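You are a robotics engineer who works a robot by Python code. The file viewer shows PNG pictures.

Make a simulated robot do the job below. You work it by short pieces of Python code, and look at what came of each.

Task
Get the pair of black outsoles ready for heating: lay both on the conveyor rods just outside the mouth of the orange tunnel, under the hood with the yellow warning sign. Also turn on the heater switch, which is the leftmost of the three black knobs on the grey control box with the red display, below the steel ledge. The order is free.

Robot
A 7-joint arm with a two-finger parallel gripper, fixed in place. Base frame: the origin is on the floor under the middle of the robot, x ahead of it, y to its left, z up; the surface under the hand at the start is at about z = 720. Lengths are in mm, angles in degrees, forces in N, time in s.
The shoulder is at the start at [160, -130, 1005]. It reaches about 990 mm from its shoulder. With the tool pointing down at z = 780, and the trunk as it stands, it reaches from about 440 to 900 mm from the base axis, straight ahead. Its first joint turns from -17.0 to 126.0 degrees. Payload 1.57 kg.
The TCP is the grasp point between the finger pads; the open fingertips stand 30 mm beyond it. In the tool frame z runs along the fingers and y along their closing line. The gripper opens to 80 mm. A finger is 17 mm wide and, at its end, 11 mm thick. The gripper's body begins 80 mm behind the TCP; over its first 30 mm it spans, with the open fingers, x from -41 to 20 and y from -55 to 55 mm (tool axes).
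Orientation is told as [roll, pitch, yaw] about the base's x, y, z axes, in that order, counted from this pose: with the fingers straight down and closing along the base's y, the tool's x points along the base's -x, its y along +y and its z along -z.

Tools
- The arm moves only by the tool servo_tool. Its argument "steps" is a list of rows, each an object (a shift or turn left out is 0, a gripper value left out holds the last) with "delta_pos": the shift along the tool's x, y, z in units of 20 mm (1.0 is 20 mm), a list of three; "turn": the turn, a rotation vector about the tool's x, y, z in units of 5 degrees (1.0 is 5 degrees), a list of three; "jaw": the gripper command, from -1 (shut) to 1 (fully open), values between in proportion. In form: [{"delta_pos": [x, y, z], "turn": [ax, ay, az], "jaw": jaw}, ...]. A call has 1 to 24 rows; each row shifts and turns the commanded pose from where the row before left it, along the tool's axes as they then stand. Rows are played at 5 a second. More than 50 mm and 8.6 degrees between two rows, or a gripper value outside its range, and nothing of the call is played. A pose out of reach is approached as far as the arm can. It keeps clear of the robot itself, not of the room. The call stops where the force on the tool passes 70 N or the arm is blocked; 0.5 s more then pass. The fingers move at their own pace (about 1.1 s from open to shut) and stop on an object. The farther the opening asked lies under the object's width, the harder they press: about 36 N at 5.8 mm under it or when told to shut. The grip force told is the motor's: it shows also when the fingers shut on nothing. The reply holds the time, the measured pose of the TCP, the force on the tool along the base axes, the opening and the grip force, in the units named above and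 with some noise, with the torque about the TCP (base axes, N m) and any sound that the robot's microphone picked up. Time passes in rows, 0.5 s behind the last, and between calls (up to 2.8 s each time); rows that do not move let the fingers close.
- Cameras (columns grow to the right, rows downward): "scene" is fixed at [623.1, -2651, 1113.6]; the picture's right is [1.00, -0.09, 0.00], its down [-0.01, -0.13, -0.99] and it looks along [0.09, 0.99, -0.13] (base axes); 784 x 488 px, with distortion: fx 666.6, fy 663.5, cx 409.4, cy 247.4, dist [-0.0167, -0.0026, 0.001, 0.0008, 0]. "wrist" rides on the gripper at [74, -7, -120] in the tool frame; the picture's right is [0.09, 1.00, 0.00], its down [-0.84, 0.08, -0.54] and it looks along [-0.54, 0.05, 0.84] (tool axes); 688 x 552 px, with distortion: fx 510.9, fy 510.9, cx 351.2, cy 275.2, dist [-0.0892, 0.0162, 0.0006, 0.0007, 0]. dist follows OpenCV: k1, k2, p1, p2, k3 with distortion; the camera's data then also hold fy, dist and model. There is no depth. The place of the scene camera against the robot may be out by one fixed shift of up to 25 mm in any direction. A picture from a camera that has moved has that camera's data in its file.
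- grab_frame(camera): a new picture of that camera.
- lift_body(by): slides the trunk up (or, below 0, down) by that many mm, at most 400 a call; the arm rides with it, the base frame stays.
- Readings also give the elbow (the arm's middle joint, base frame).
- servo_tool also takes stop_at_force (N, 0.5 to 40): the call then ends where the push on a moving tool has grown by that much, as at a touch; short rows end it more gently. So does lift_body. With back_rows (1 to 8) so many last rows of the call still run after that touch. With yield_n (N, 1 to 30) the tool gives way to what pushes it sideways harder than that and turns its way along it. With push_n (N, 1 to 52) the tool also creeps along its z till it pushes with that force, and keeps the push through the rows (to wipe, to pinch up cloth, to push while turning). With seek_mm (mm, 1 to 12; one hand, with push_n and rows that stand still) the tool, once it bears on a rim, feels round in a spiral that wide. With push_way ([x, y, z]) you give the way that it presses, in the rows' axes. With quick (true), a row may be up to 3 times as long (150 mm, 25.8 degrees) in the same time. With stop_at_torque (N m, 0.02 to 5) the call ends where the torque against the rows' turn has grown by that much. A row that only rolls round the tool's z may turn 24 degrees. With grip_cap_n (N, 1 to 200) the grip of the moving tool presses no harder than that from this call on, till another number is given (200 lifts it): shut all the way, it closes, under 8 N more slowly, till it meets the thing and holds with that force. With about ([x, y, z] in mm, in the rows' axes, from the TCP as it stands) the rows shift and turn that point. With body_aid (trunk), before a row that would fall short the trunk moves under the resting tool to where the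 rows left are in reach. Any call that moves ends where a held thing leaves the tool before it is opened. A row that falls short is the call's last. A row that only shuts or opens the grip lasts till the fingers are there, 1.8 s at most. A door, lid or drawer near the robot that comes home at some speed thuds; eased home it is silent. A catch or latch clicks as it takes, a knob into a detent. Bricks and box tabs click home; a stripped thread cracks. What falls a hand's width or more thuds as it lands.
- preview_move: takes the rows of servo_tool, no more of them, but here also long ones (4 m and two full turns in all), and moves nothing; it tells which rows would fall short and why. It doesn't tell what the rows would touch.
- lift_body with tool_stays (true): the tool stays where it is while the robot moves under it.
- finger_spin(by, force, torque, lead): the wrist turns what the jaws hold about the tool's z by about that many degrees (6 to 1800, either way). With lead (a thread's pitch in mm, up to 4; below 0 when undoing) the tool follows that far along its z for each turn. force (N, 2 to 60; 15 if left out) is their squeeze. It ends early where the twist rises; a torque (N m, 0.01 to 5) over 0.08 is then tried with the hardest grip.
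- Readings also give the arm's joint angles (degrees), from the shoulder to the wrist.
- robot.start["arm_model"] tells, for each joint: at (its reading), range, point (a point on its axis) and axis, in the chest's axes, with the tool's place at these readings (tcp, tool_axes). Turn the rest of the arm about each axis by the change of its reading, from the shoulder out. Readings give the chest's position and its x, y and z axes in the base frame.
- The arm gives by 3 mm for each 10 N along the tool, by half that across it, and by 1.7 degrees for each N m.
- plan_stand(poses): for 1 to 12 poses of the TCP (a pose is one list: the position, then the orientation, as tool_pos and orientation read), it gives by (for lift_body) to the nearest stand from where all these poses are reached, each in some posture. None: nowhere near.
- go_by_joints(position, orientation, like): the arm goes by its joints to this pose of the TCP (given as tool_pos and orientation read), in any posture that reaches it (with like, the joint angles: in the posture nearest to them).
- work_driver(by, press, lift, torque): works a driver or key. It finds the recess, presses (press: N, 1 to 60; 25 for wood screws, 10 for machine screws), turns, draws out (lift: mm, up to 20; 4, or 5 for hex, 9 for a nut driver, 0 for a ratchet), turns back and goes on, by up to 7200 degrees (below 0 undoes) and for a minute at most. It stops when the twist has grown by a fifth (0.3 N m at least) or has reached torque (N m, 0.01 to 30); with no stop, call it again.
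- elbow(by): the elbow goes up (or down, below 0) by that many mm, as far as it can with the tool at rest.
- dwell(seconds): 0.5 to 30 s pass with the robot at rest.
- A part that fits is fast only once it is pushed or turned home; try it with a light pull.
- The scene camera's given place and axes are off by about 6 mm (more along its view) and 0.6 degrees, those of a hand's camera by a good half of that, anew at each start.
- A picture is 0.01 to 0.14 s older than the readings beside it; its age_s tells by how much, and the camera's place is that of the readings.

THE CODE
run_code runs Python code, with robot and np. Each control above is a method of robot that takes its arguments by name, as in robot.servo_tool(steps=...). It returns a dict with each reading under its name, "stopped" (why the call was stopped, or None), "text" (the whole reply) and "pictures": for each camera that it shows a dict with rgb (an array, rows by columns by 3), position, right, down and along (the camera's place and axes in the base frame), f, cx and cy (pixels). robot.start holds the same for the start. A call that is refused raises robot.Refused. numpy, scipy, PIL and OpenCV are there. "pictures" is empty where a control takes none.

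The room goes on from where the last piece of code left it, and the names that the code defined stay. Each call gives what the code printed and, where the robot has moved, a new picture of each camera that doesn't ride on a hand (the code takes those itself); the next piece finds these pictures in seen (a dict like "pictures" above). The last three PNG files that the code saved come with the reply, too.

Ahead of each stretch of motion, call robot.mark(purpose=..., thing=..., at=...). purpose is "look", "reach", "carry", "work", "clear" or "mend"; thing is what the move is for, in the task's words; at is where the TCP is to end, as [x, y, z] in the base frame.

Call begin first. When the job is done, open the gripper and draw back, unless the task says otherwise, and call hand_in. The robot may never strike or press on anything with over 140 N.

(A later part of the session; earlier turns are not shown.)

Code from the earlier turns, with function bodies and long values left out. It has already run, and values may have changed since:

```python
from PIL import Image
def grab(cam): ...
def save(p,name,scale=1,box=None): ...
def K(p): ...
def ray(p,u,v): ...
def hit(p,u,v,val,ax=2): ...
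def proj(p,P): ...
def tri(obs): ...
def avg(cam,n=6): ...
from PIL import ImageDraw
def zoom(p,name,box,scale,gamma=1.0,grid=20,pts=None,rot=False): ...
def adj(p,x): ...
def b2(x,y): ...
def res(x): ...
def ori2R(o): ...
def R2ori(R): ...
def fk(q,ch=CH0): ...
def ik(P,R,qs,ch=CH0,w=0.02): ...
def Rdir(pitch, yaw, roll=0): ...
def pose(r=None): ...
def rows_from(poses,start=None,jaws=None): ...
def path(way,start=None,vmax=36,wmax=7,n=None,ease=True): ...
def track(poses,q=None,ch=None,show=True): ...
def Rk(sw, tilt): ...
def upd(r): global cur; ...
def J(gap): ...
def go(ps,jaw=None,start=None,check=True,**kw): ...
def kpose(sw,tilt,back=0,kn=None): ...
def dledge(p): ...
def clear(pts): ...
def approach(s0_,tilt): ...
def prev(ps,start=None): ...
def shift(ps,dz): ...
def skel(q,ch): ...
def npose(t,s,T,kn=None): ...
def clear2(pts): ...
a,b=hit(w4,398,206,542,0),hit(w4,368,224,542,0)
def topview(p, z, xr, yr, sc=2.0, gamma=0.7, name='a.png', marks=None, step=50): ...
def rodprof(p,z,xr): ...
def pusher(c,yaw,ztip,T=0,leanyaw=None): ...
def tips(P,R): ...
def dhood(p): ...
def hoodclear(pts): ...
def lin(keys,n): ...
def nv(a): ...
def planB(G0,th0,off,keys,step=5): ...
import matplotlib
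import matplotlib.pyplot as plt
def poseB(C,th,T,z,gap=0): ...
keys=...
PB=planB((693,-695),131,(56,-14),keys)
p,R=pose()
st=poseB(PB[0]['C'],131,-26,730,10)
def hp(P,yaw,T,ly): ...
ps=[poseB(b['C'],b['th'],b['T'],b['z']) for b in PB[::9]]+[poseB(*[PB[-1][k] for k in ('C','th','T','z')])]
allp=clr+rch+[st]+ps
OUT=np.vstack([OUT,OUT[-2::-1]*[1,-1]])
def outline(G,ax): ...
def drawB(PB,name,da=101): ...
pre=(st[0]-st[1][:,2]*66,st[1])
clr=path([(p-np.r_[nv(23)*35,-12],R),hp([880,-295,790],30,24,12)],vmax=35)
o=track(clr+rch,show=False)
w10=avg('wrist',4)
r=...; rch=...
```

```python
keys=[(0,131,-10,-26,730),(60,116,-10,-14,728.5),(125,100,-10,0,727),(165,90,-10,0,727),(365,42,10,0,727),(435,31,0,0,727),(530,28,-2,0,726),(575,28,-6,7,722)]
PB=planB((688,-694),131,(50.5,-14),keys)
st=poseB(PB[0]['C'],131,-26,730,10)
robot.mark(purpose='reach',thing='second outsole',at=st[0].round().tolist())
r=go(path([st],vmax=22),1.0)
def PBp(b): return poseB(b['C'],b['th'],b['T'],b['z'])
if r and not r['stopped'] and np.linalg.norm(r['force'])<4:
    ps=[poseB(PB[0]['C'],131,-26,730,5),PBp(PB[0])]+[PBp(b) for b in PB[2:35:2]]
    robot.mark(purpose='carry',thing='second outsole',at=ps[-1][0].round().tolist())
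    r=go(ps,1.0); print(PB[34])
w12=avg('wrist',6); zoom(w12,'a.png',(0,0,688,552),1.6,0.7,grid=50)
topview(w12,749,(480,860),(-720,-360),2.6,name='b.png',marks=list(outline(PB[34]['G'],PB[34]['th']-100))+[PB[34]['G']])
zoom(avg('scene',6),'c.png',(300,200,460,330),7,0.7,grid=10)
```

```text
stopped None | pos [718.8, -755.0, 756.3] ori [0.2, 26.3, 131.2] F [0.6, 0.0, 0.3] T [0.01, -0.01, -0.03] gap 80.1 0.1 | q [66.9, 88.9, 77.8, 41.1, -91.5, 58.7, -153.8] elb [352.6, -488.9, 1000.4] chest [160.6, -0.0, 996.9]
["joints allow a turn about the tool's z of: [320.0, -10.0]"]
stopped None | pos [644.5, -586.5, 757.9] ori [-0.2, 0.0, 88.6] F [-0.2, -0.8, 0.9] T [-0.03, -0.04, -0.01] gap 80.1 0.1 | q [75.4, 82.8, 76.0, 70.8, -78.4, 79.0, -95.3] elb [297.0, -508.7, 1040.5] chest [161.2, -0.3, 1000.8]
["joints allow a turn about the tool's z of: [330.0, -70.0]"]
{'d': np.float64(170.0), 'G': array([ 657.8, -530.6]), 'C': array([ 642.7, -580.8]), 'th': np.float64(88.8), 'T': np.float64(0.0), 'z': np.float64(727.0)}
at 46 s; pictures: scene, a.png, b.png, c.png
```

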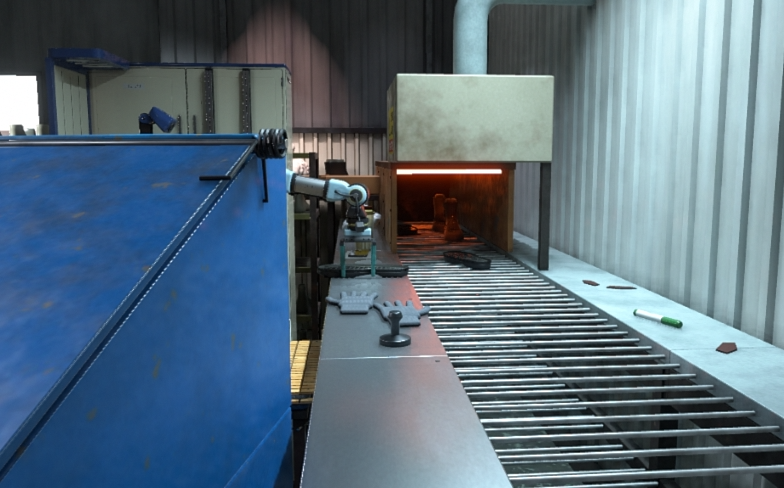

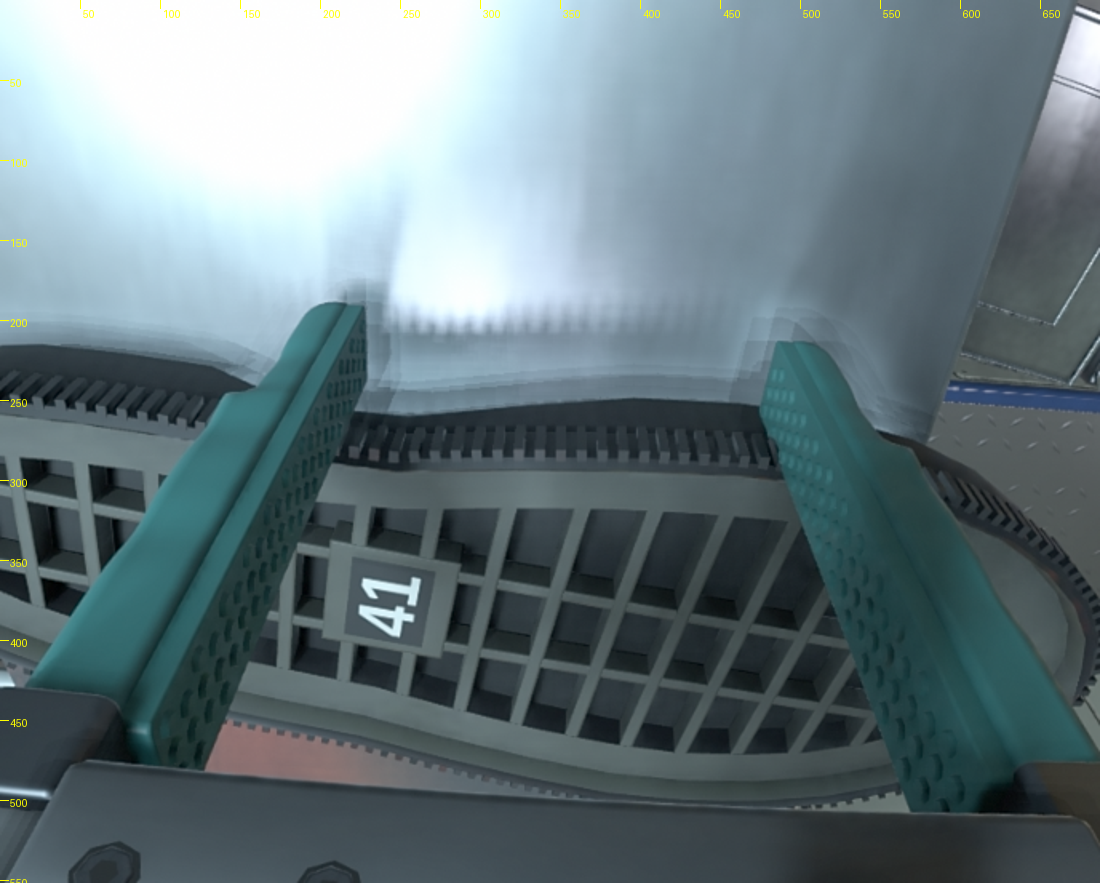

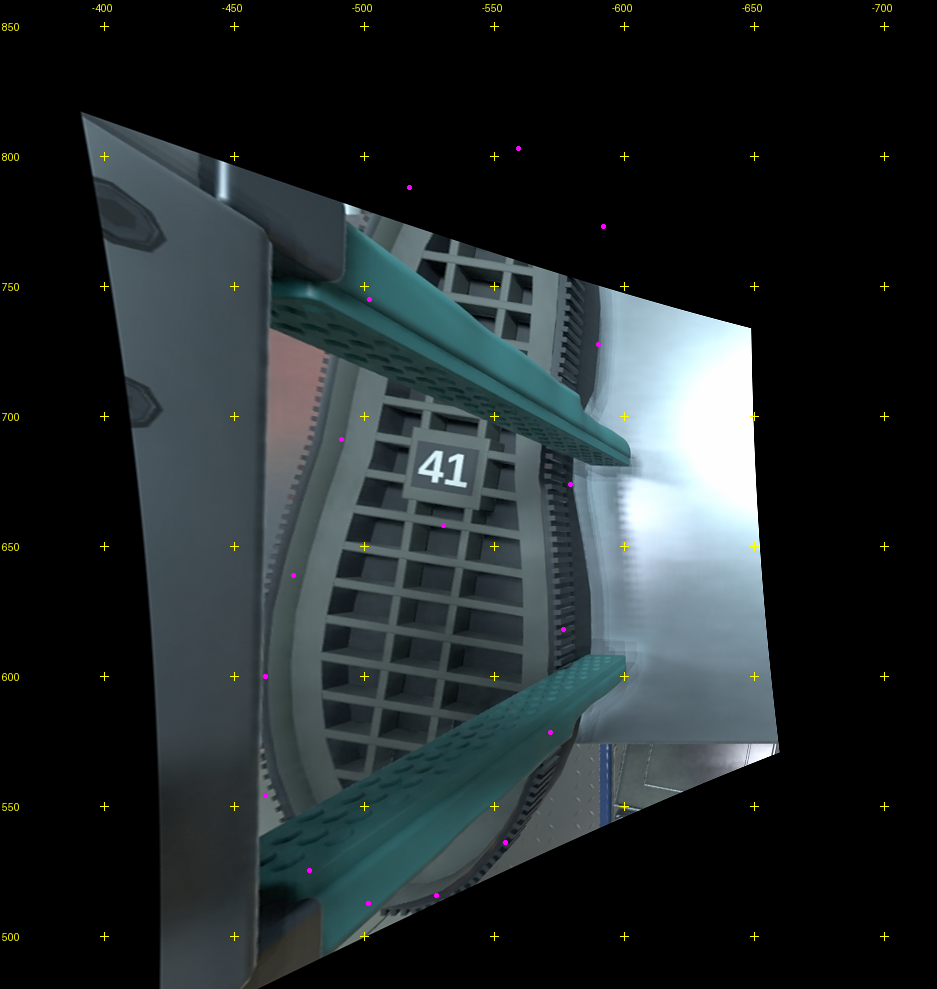

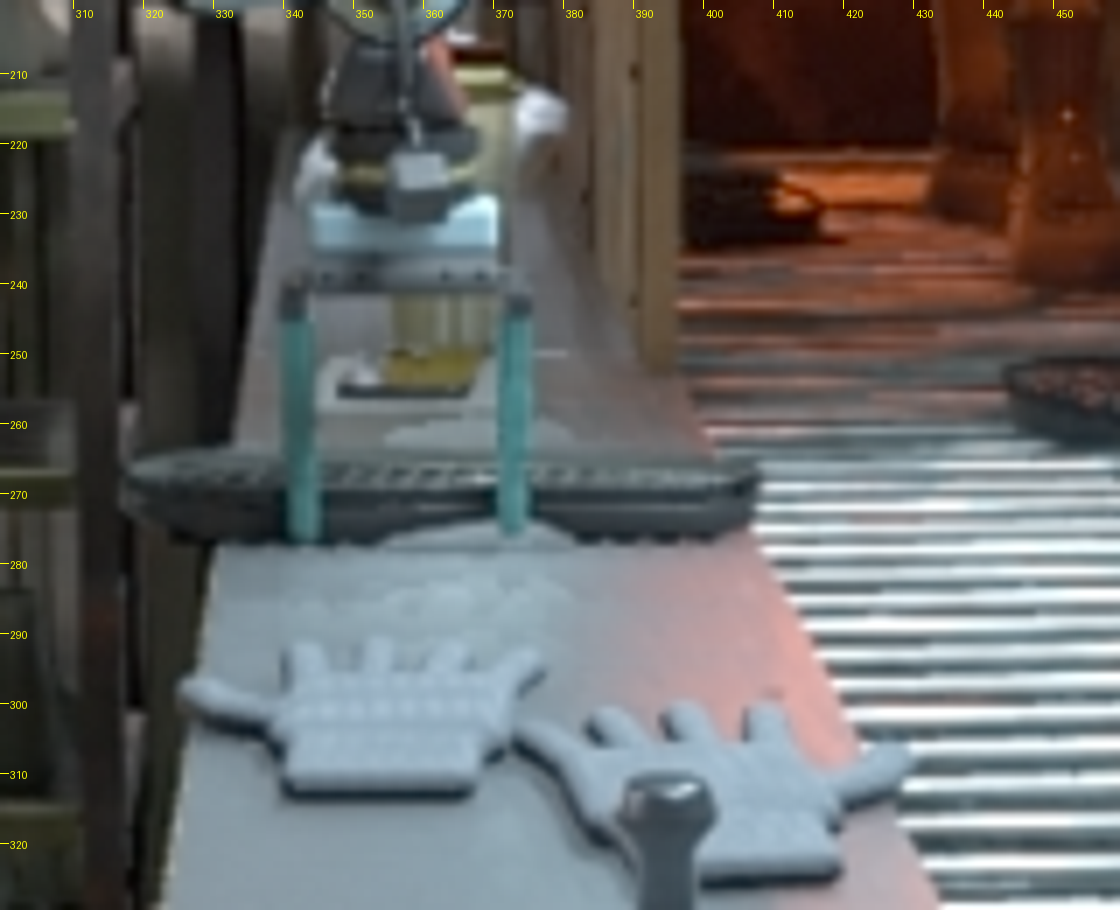

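```python
ps=[PBp(b) for b in PB[36:79:2]]
robot.mark(purpose='carry',thing='second outsole',at=ps[-1][0].round().tolist())
r=go(ps,1.0); b=PB[78]; print(b)
w13=avg('wrist',6); zoom(w13,'a.png',(0,0,688,552),1.6,0.7,grid=50)
topview(w13,749,(600,900),(-520,-140),2.6,name='b.png',marks=list(outline(b['G'],b['th']-98))+[b['G']])
zoom(avg('scene',6),'c.png',(320,190,500,310),6.5,0.7,grid=10)
```

```text
stopped None | pos [697.4, -361.5, 759.5] ori [0.1, 0.3, 38.2] F [-0.9, -0.8, 1.4] T [-0.06, 0.01, -0.07] gap 80.1 0.0 | q [64.0, 79.1, 74.6, 91.7, -79.1, 74.7, -13.5] elb [367.5, -469.8, 1070.4] chest [160.9, -0.9, 1006.4]
["joints allow a turn about the tool's z of: [280.0, -160.0]"]
{'d': np.float64(390.0), 'G': array([ 752.7, -335.3]), 'C': array([ 704.3, -355.4]), 'th': np.float64(38.07142857142857), 'T': np.float64(0.0), 'z': np.float64(727.0)}
at 51 s; pictures: scene, a.png, b.png, c.png
```

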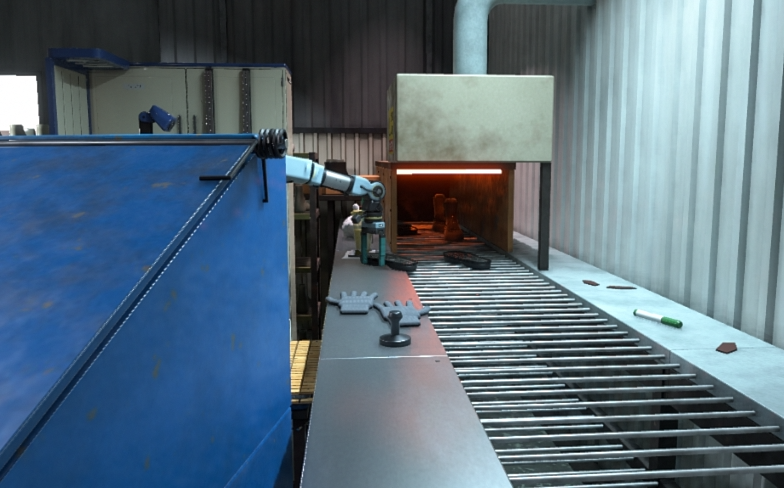

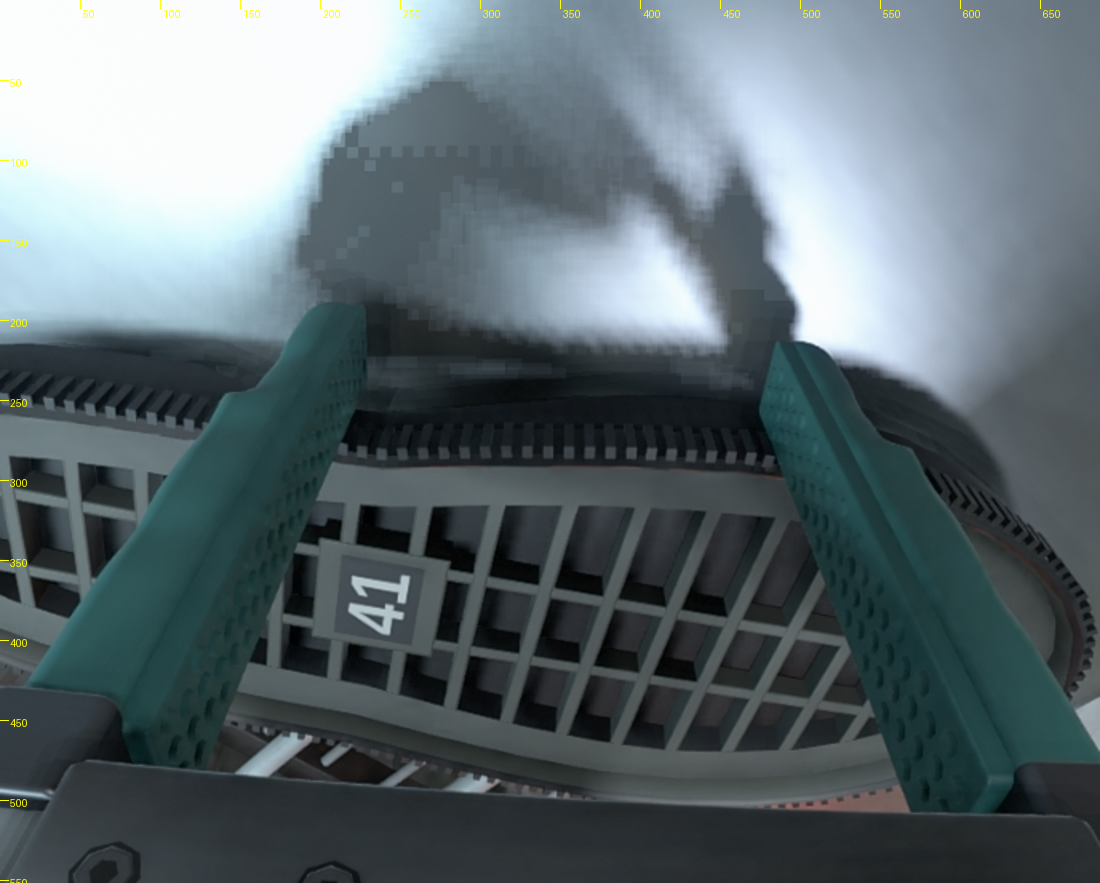

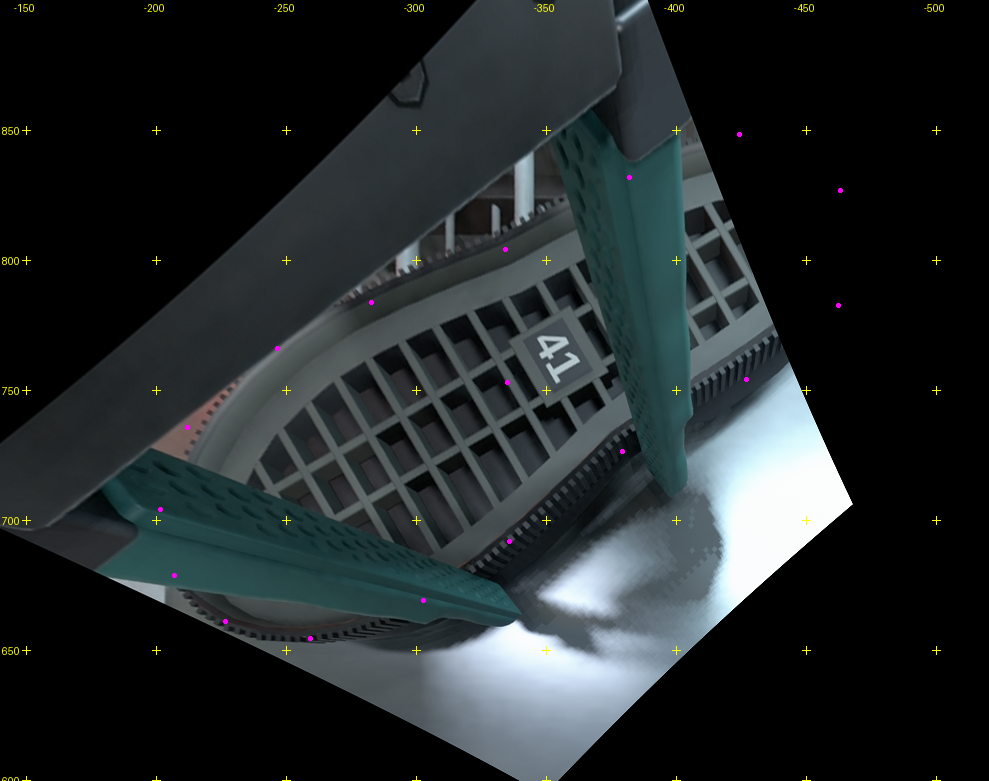

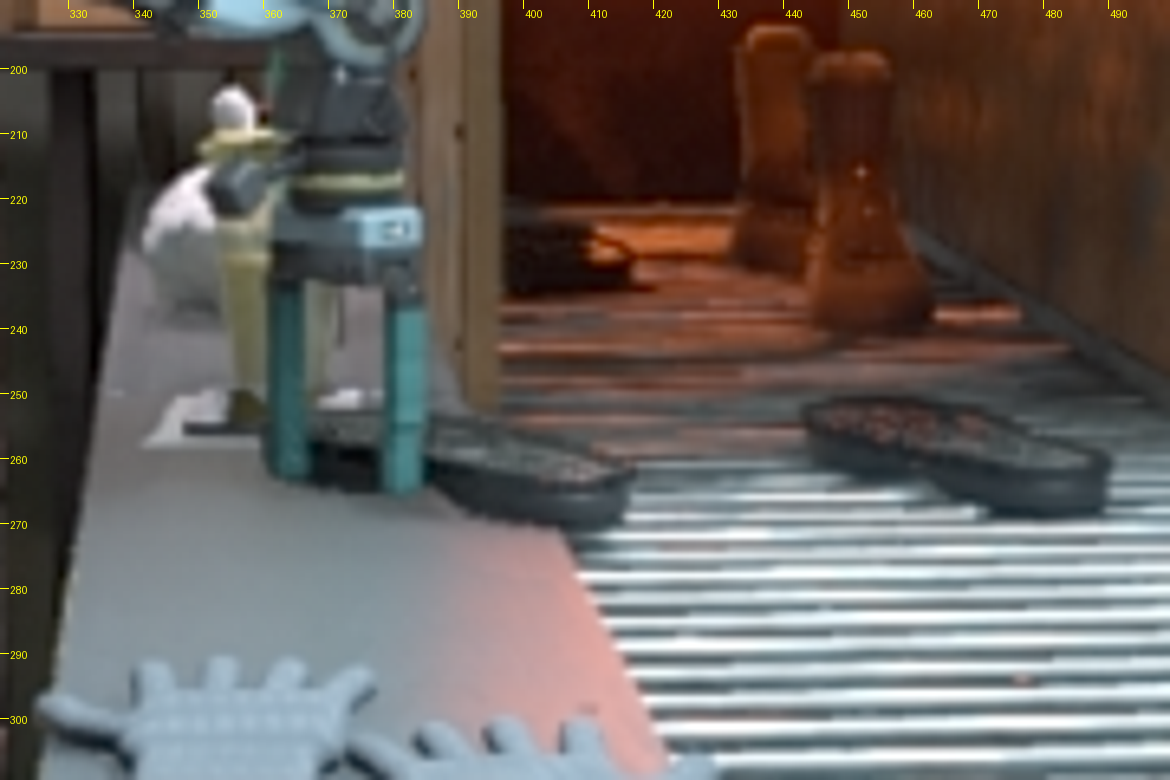

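```python
keys2=[(0,38,6,0,726.5),(45,31,0,0,726),(100,28,0,0,725.5),(150,27,0,2,725),(188,26,-4,8,721)]
PB2=planB(b['G'],38,(50.5,-14),keys2,step=4)
ps=[PBp(x) for x in PB2[3::4]]
print(PB2[-1],[ (round(np.array(tips(*x))[:,0].min()),round(np.array(tips(*x))[:,2].min())) for x in ps])
robot.mark(purpose='carry',thing='second outsole',at=ps[-1][0].round().tolist())
r=go(ps,1.0,stop_at_force=20)
w14=avg('wrist',6); zoom(w14,'a.png',(0,0,688,552),1.6,0.7,grid=50)
topview(w14,736,(780,1100),(-440,-60),2.6,name='b.png')
zoom(avg('scene',6),'c.png',(340,180,520,300),6.5,0.7,grid=10)
```

```text
{'d': np.float64(188.0), 'G': array([ 914.7, -241.4]), 'C': array([ 863.2, -250.9]), 'th': np.float64(26.0), 'T': np.float64(8.0), 'z': np.float64(721.0)} [(669, 726), (682, 726), (696, 726), (710, 726), (724, 726), (739, 726), (753, 725), (767, 725), (782, 725), (796, 724), (811, 722), (826, 720)]
stopped None | pos [852.4, -257.2, 751.3] ori [0.1, -8.2, 26.1] F [-2.6, 0.0, 0.1] T [-0.04, 0.05, 0.0] gap 80.1 0.0 | q [42.2, 85.9, 76.7, 66.3, -80.2, 71.3, -3.4] elb [481.1, -371.2, 1030.5] chest [160.5, -0.8, 1013.0]
["joints allow a turn about the tool's z of: [180.0, -170.0]"]
at 59 s; pictures: scene, a.png, b.png, c.png
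```

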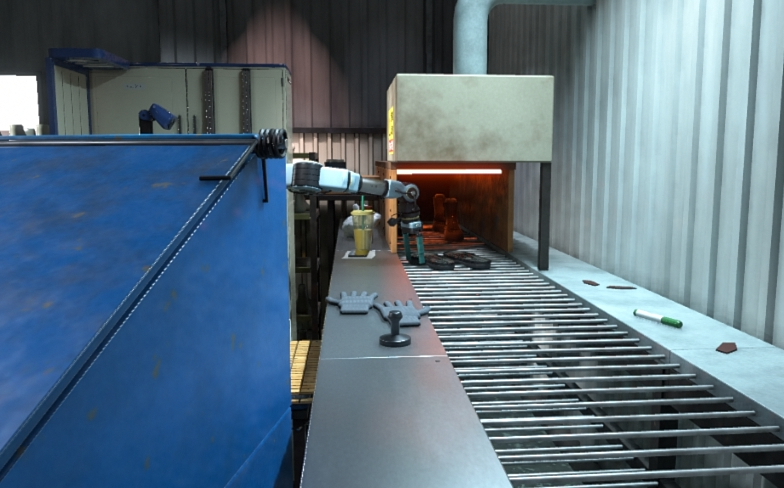

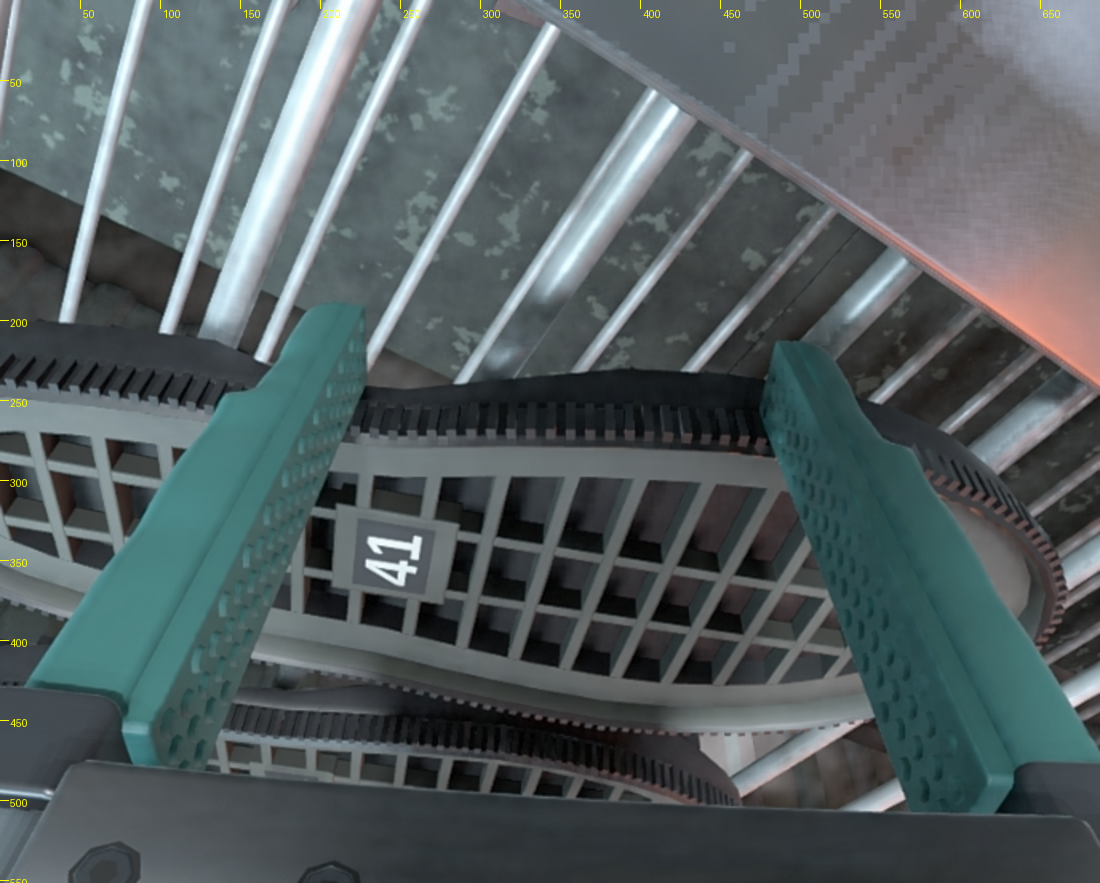

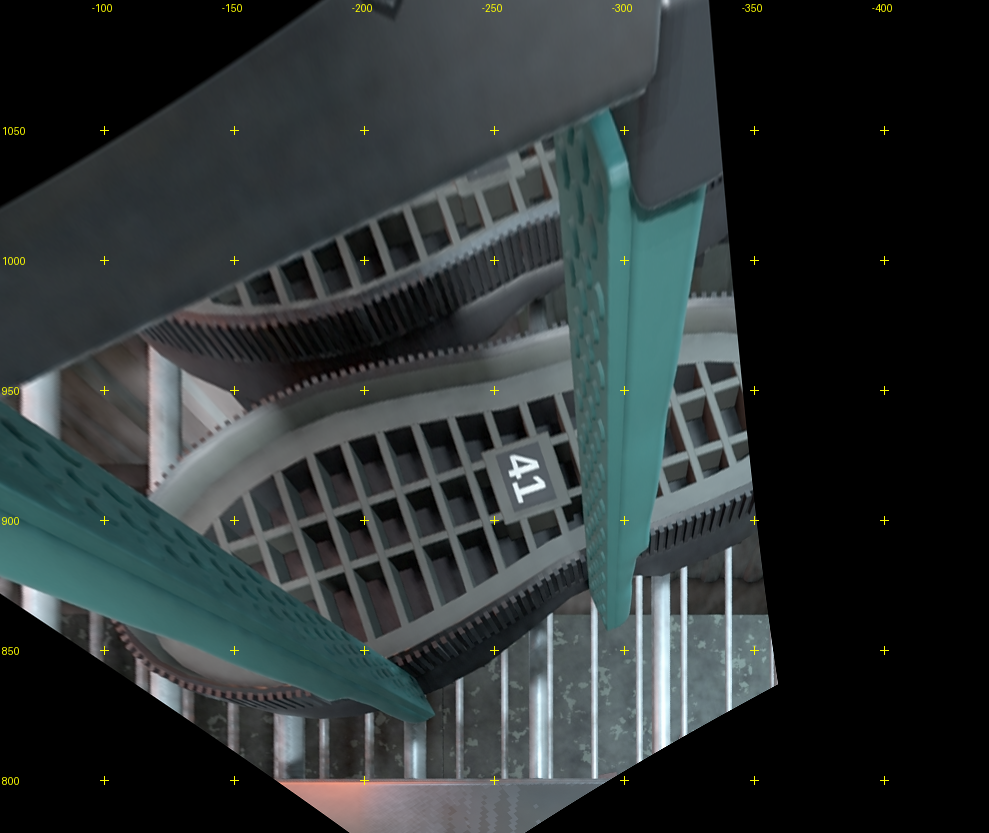

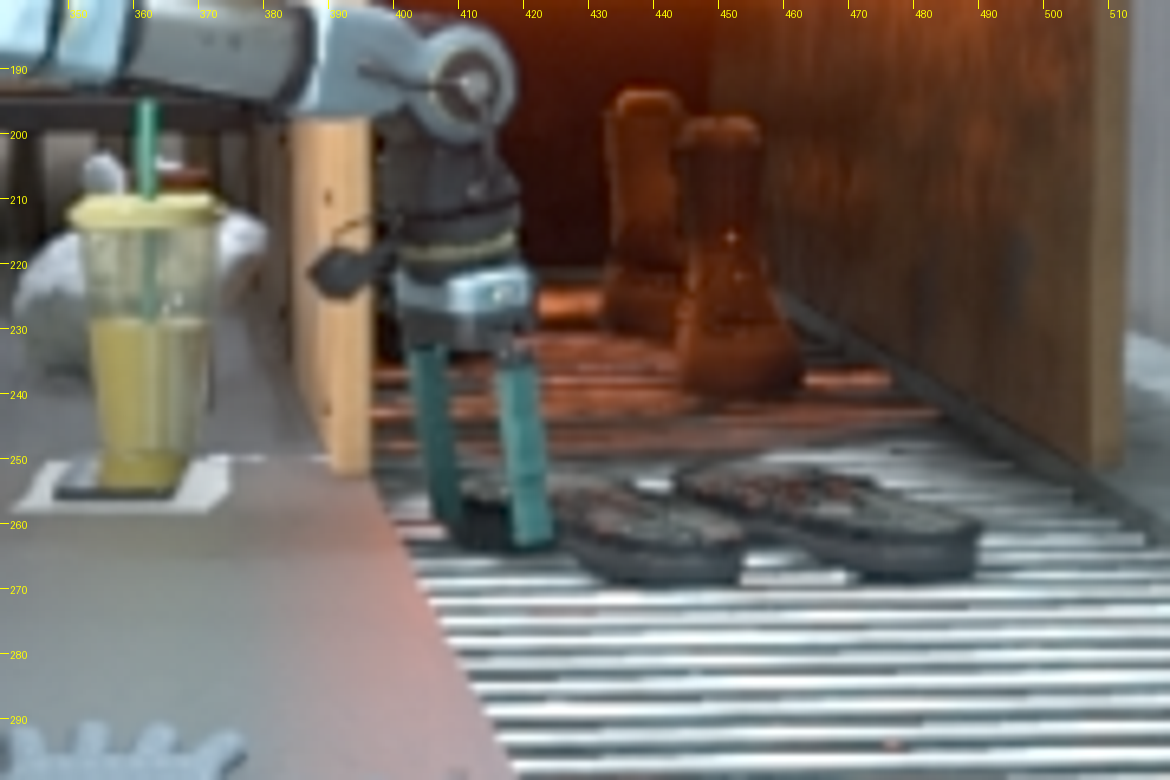

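```python
p,R=pose()
ps=path([(p+np.r_[-nv(26)*14,15],R),hp([760,-295,785],24,10,24),hp([650,-330,840],20,12,20)],vmax=32)
o=track(ps,show=False); print([hoodclear(x[1]) for x in o],[round(np.array(tips(*x))[:,2].min()) for x in ps])
robot.mark(purpose='clear',thing='second outsole',at=ps[-1][0].round().tolist())
r=go(ps,1.0)
w15=avg('wrist',6); zoom(w15,'a.png',(0,0,688,552),1.6,0.7,grid=50)
topview(w15,736,(560,1200),(-520,60),1.7,name='b.png')
s9=avg('scene',8); zoom(s9,'c.png',(310,150,570,360),4.5,0.7,grid=20)
```

```text
[44, 39, 36, 41, 52, 67, 87, 109, 119] [733, 742, 747, 753, 762, 773, 787, 802, 809]
stopped None | pos [648.0, -331.5, 838.1] ori [0.2, -12.3, 19.8] F [0.5, 0.3, 0.0] T [-0.02, 0.0, 0.0] gap 80.1 0.2 | q [77.3, 73.3, 84.3, 111.0, -78.7, 66.8, 12.4] elb [282.8, -497.5, 1117.2] chest [159.3, -0.5, 1004.8]
["joints allow a turn about the tool's z of: [270.0, -180.0]"]
at 61 s; pictures: scene, a.png, b.png, c.png
```

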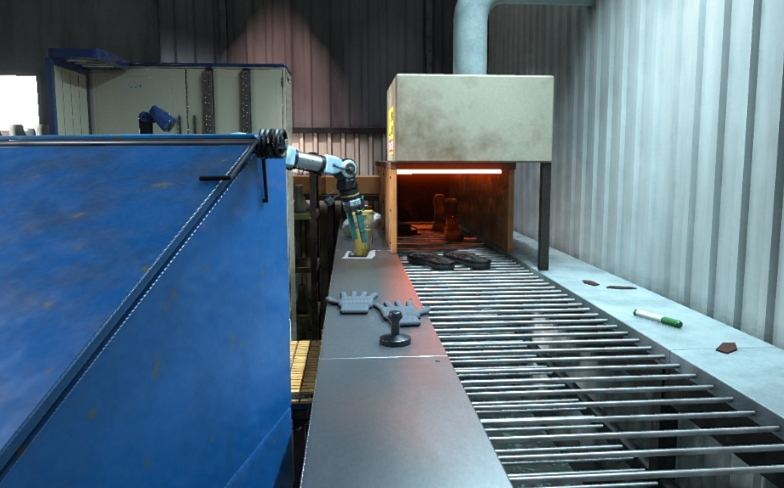

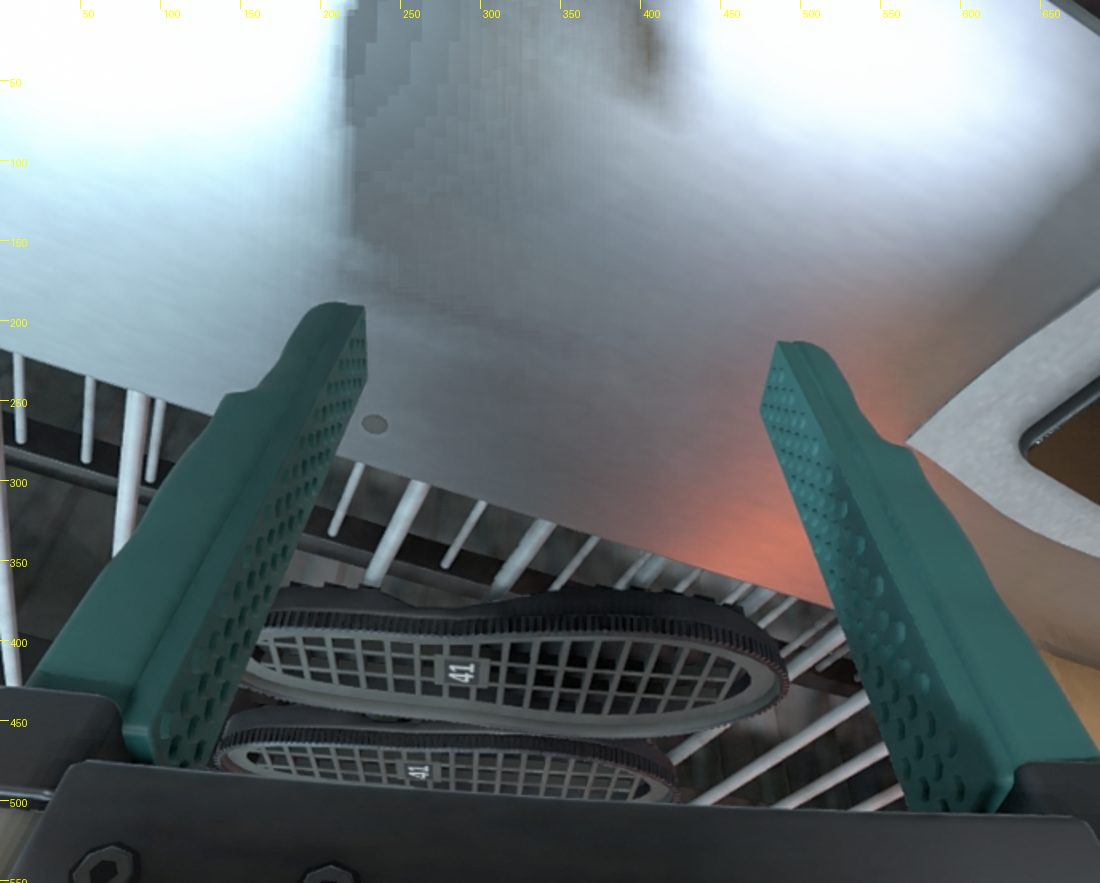

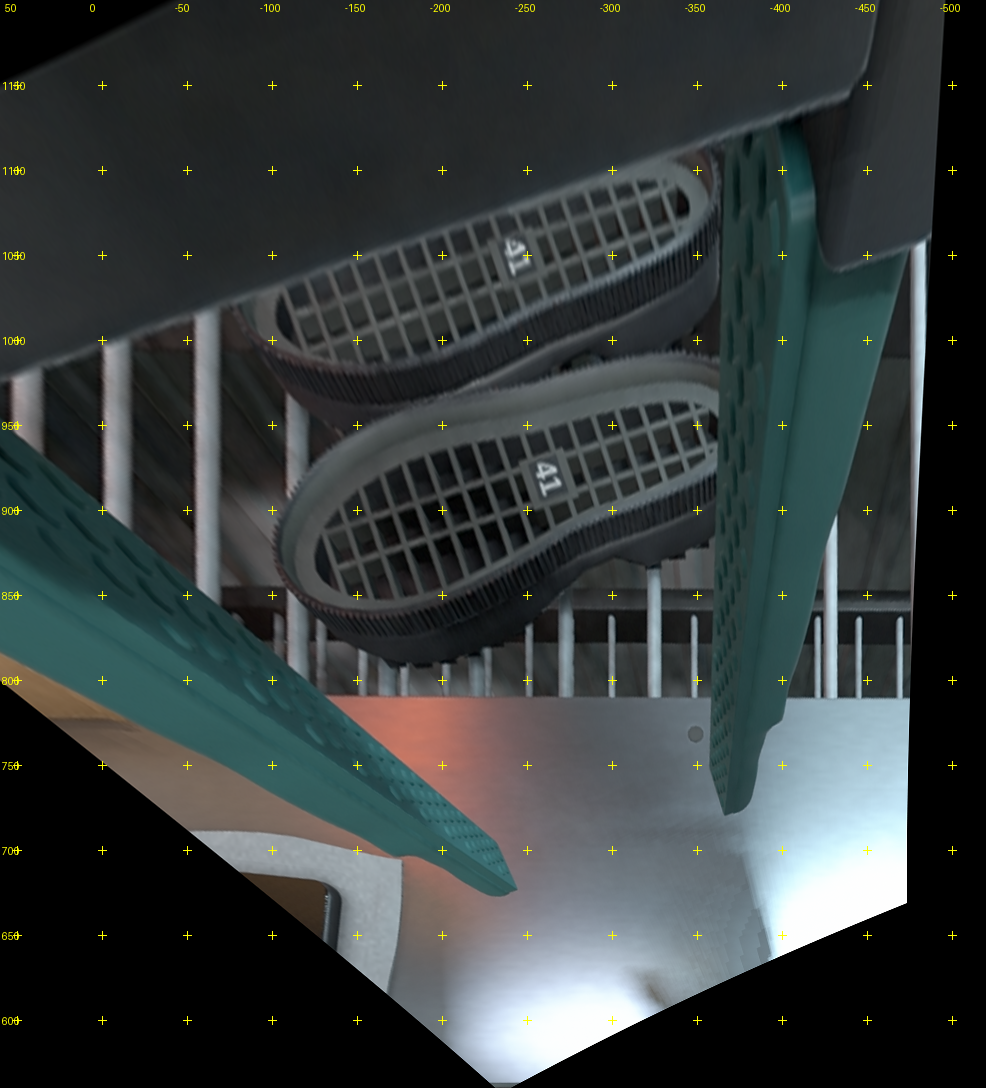

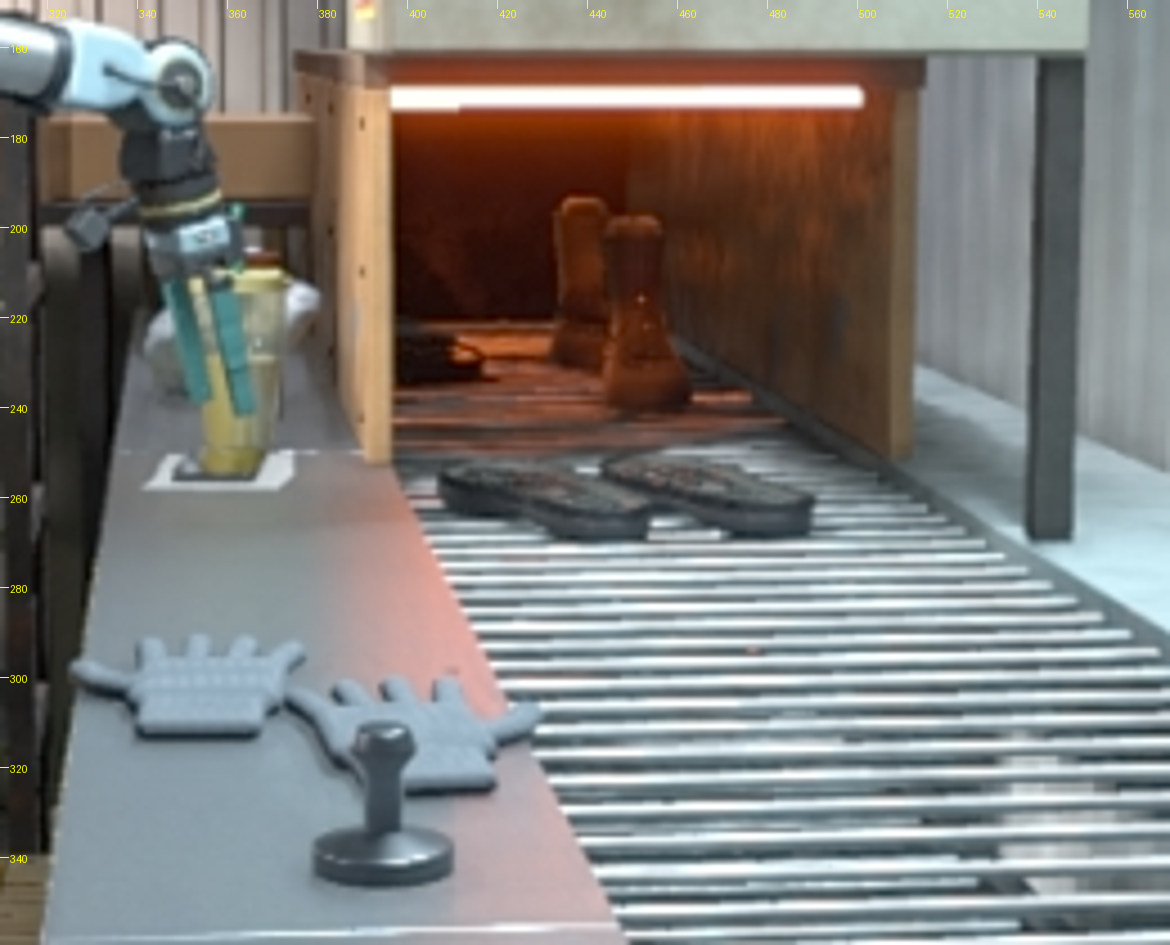

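Request:
hand_in()

```text
Handed in.
```

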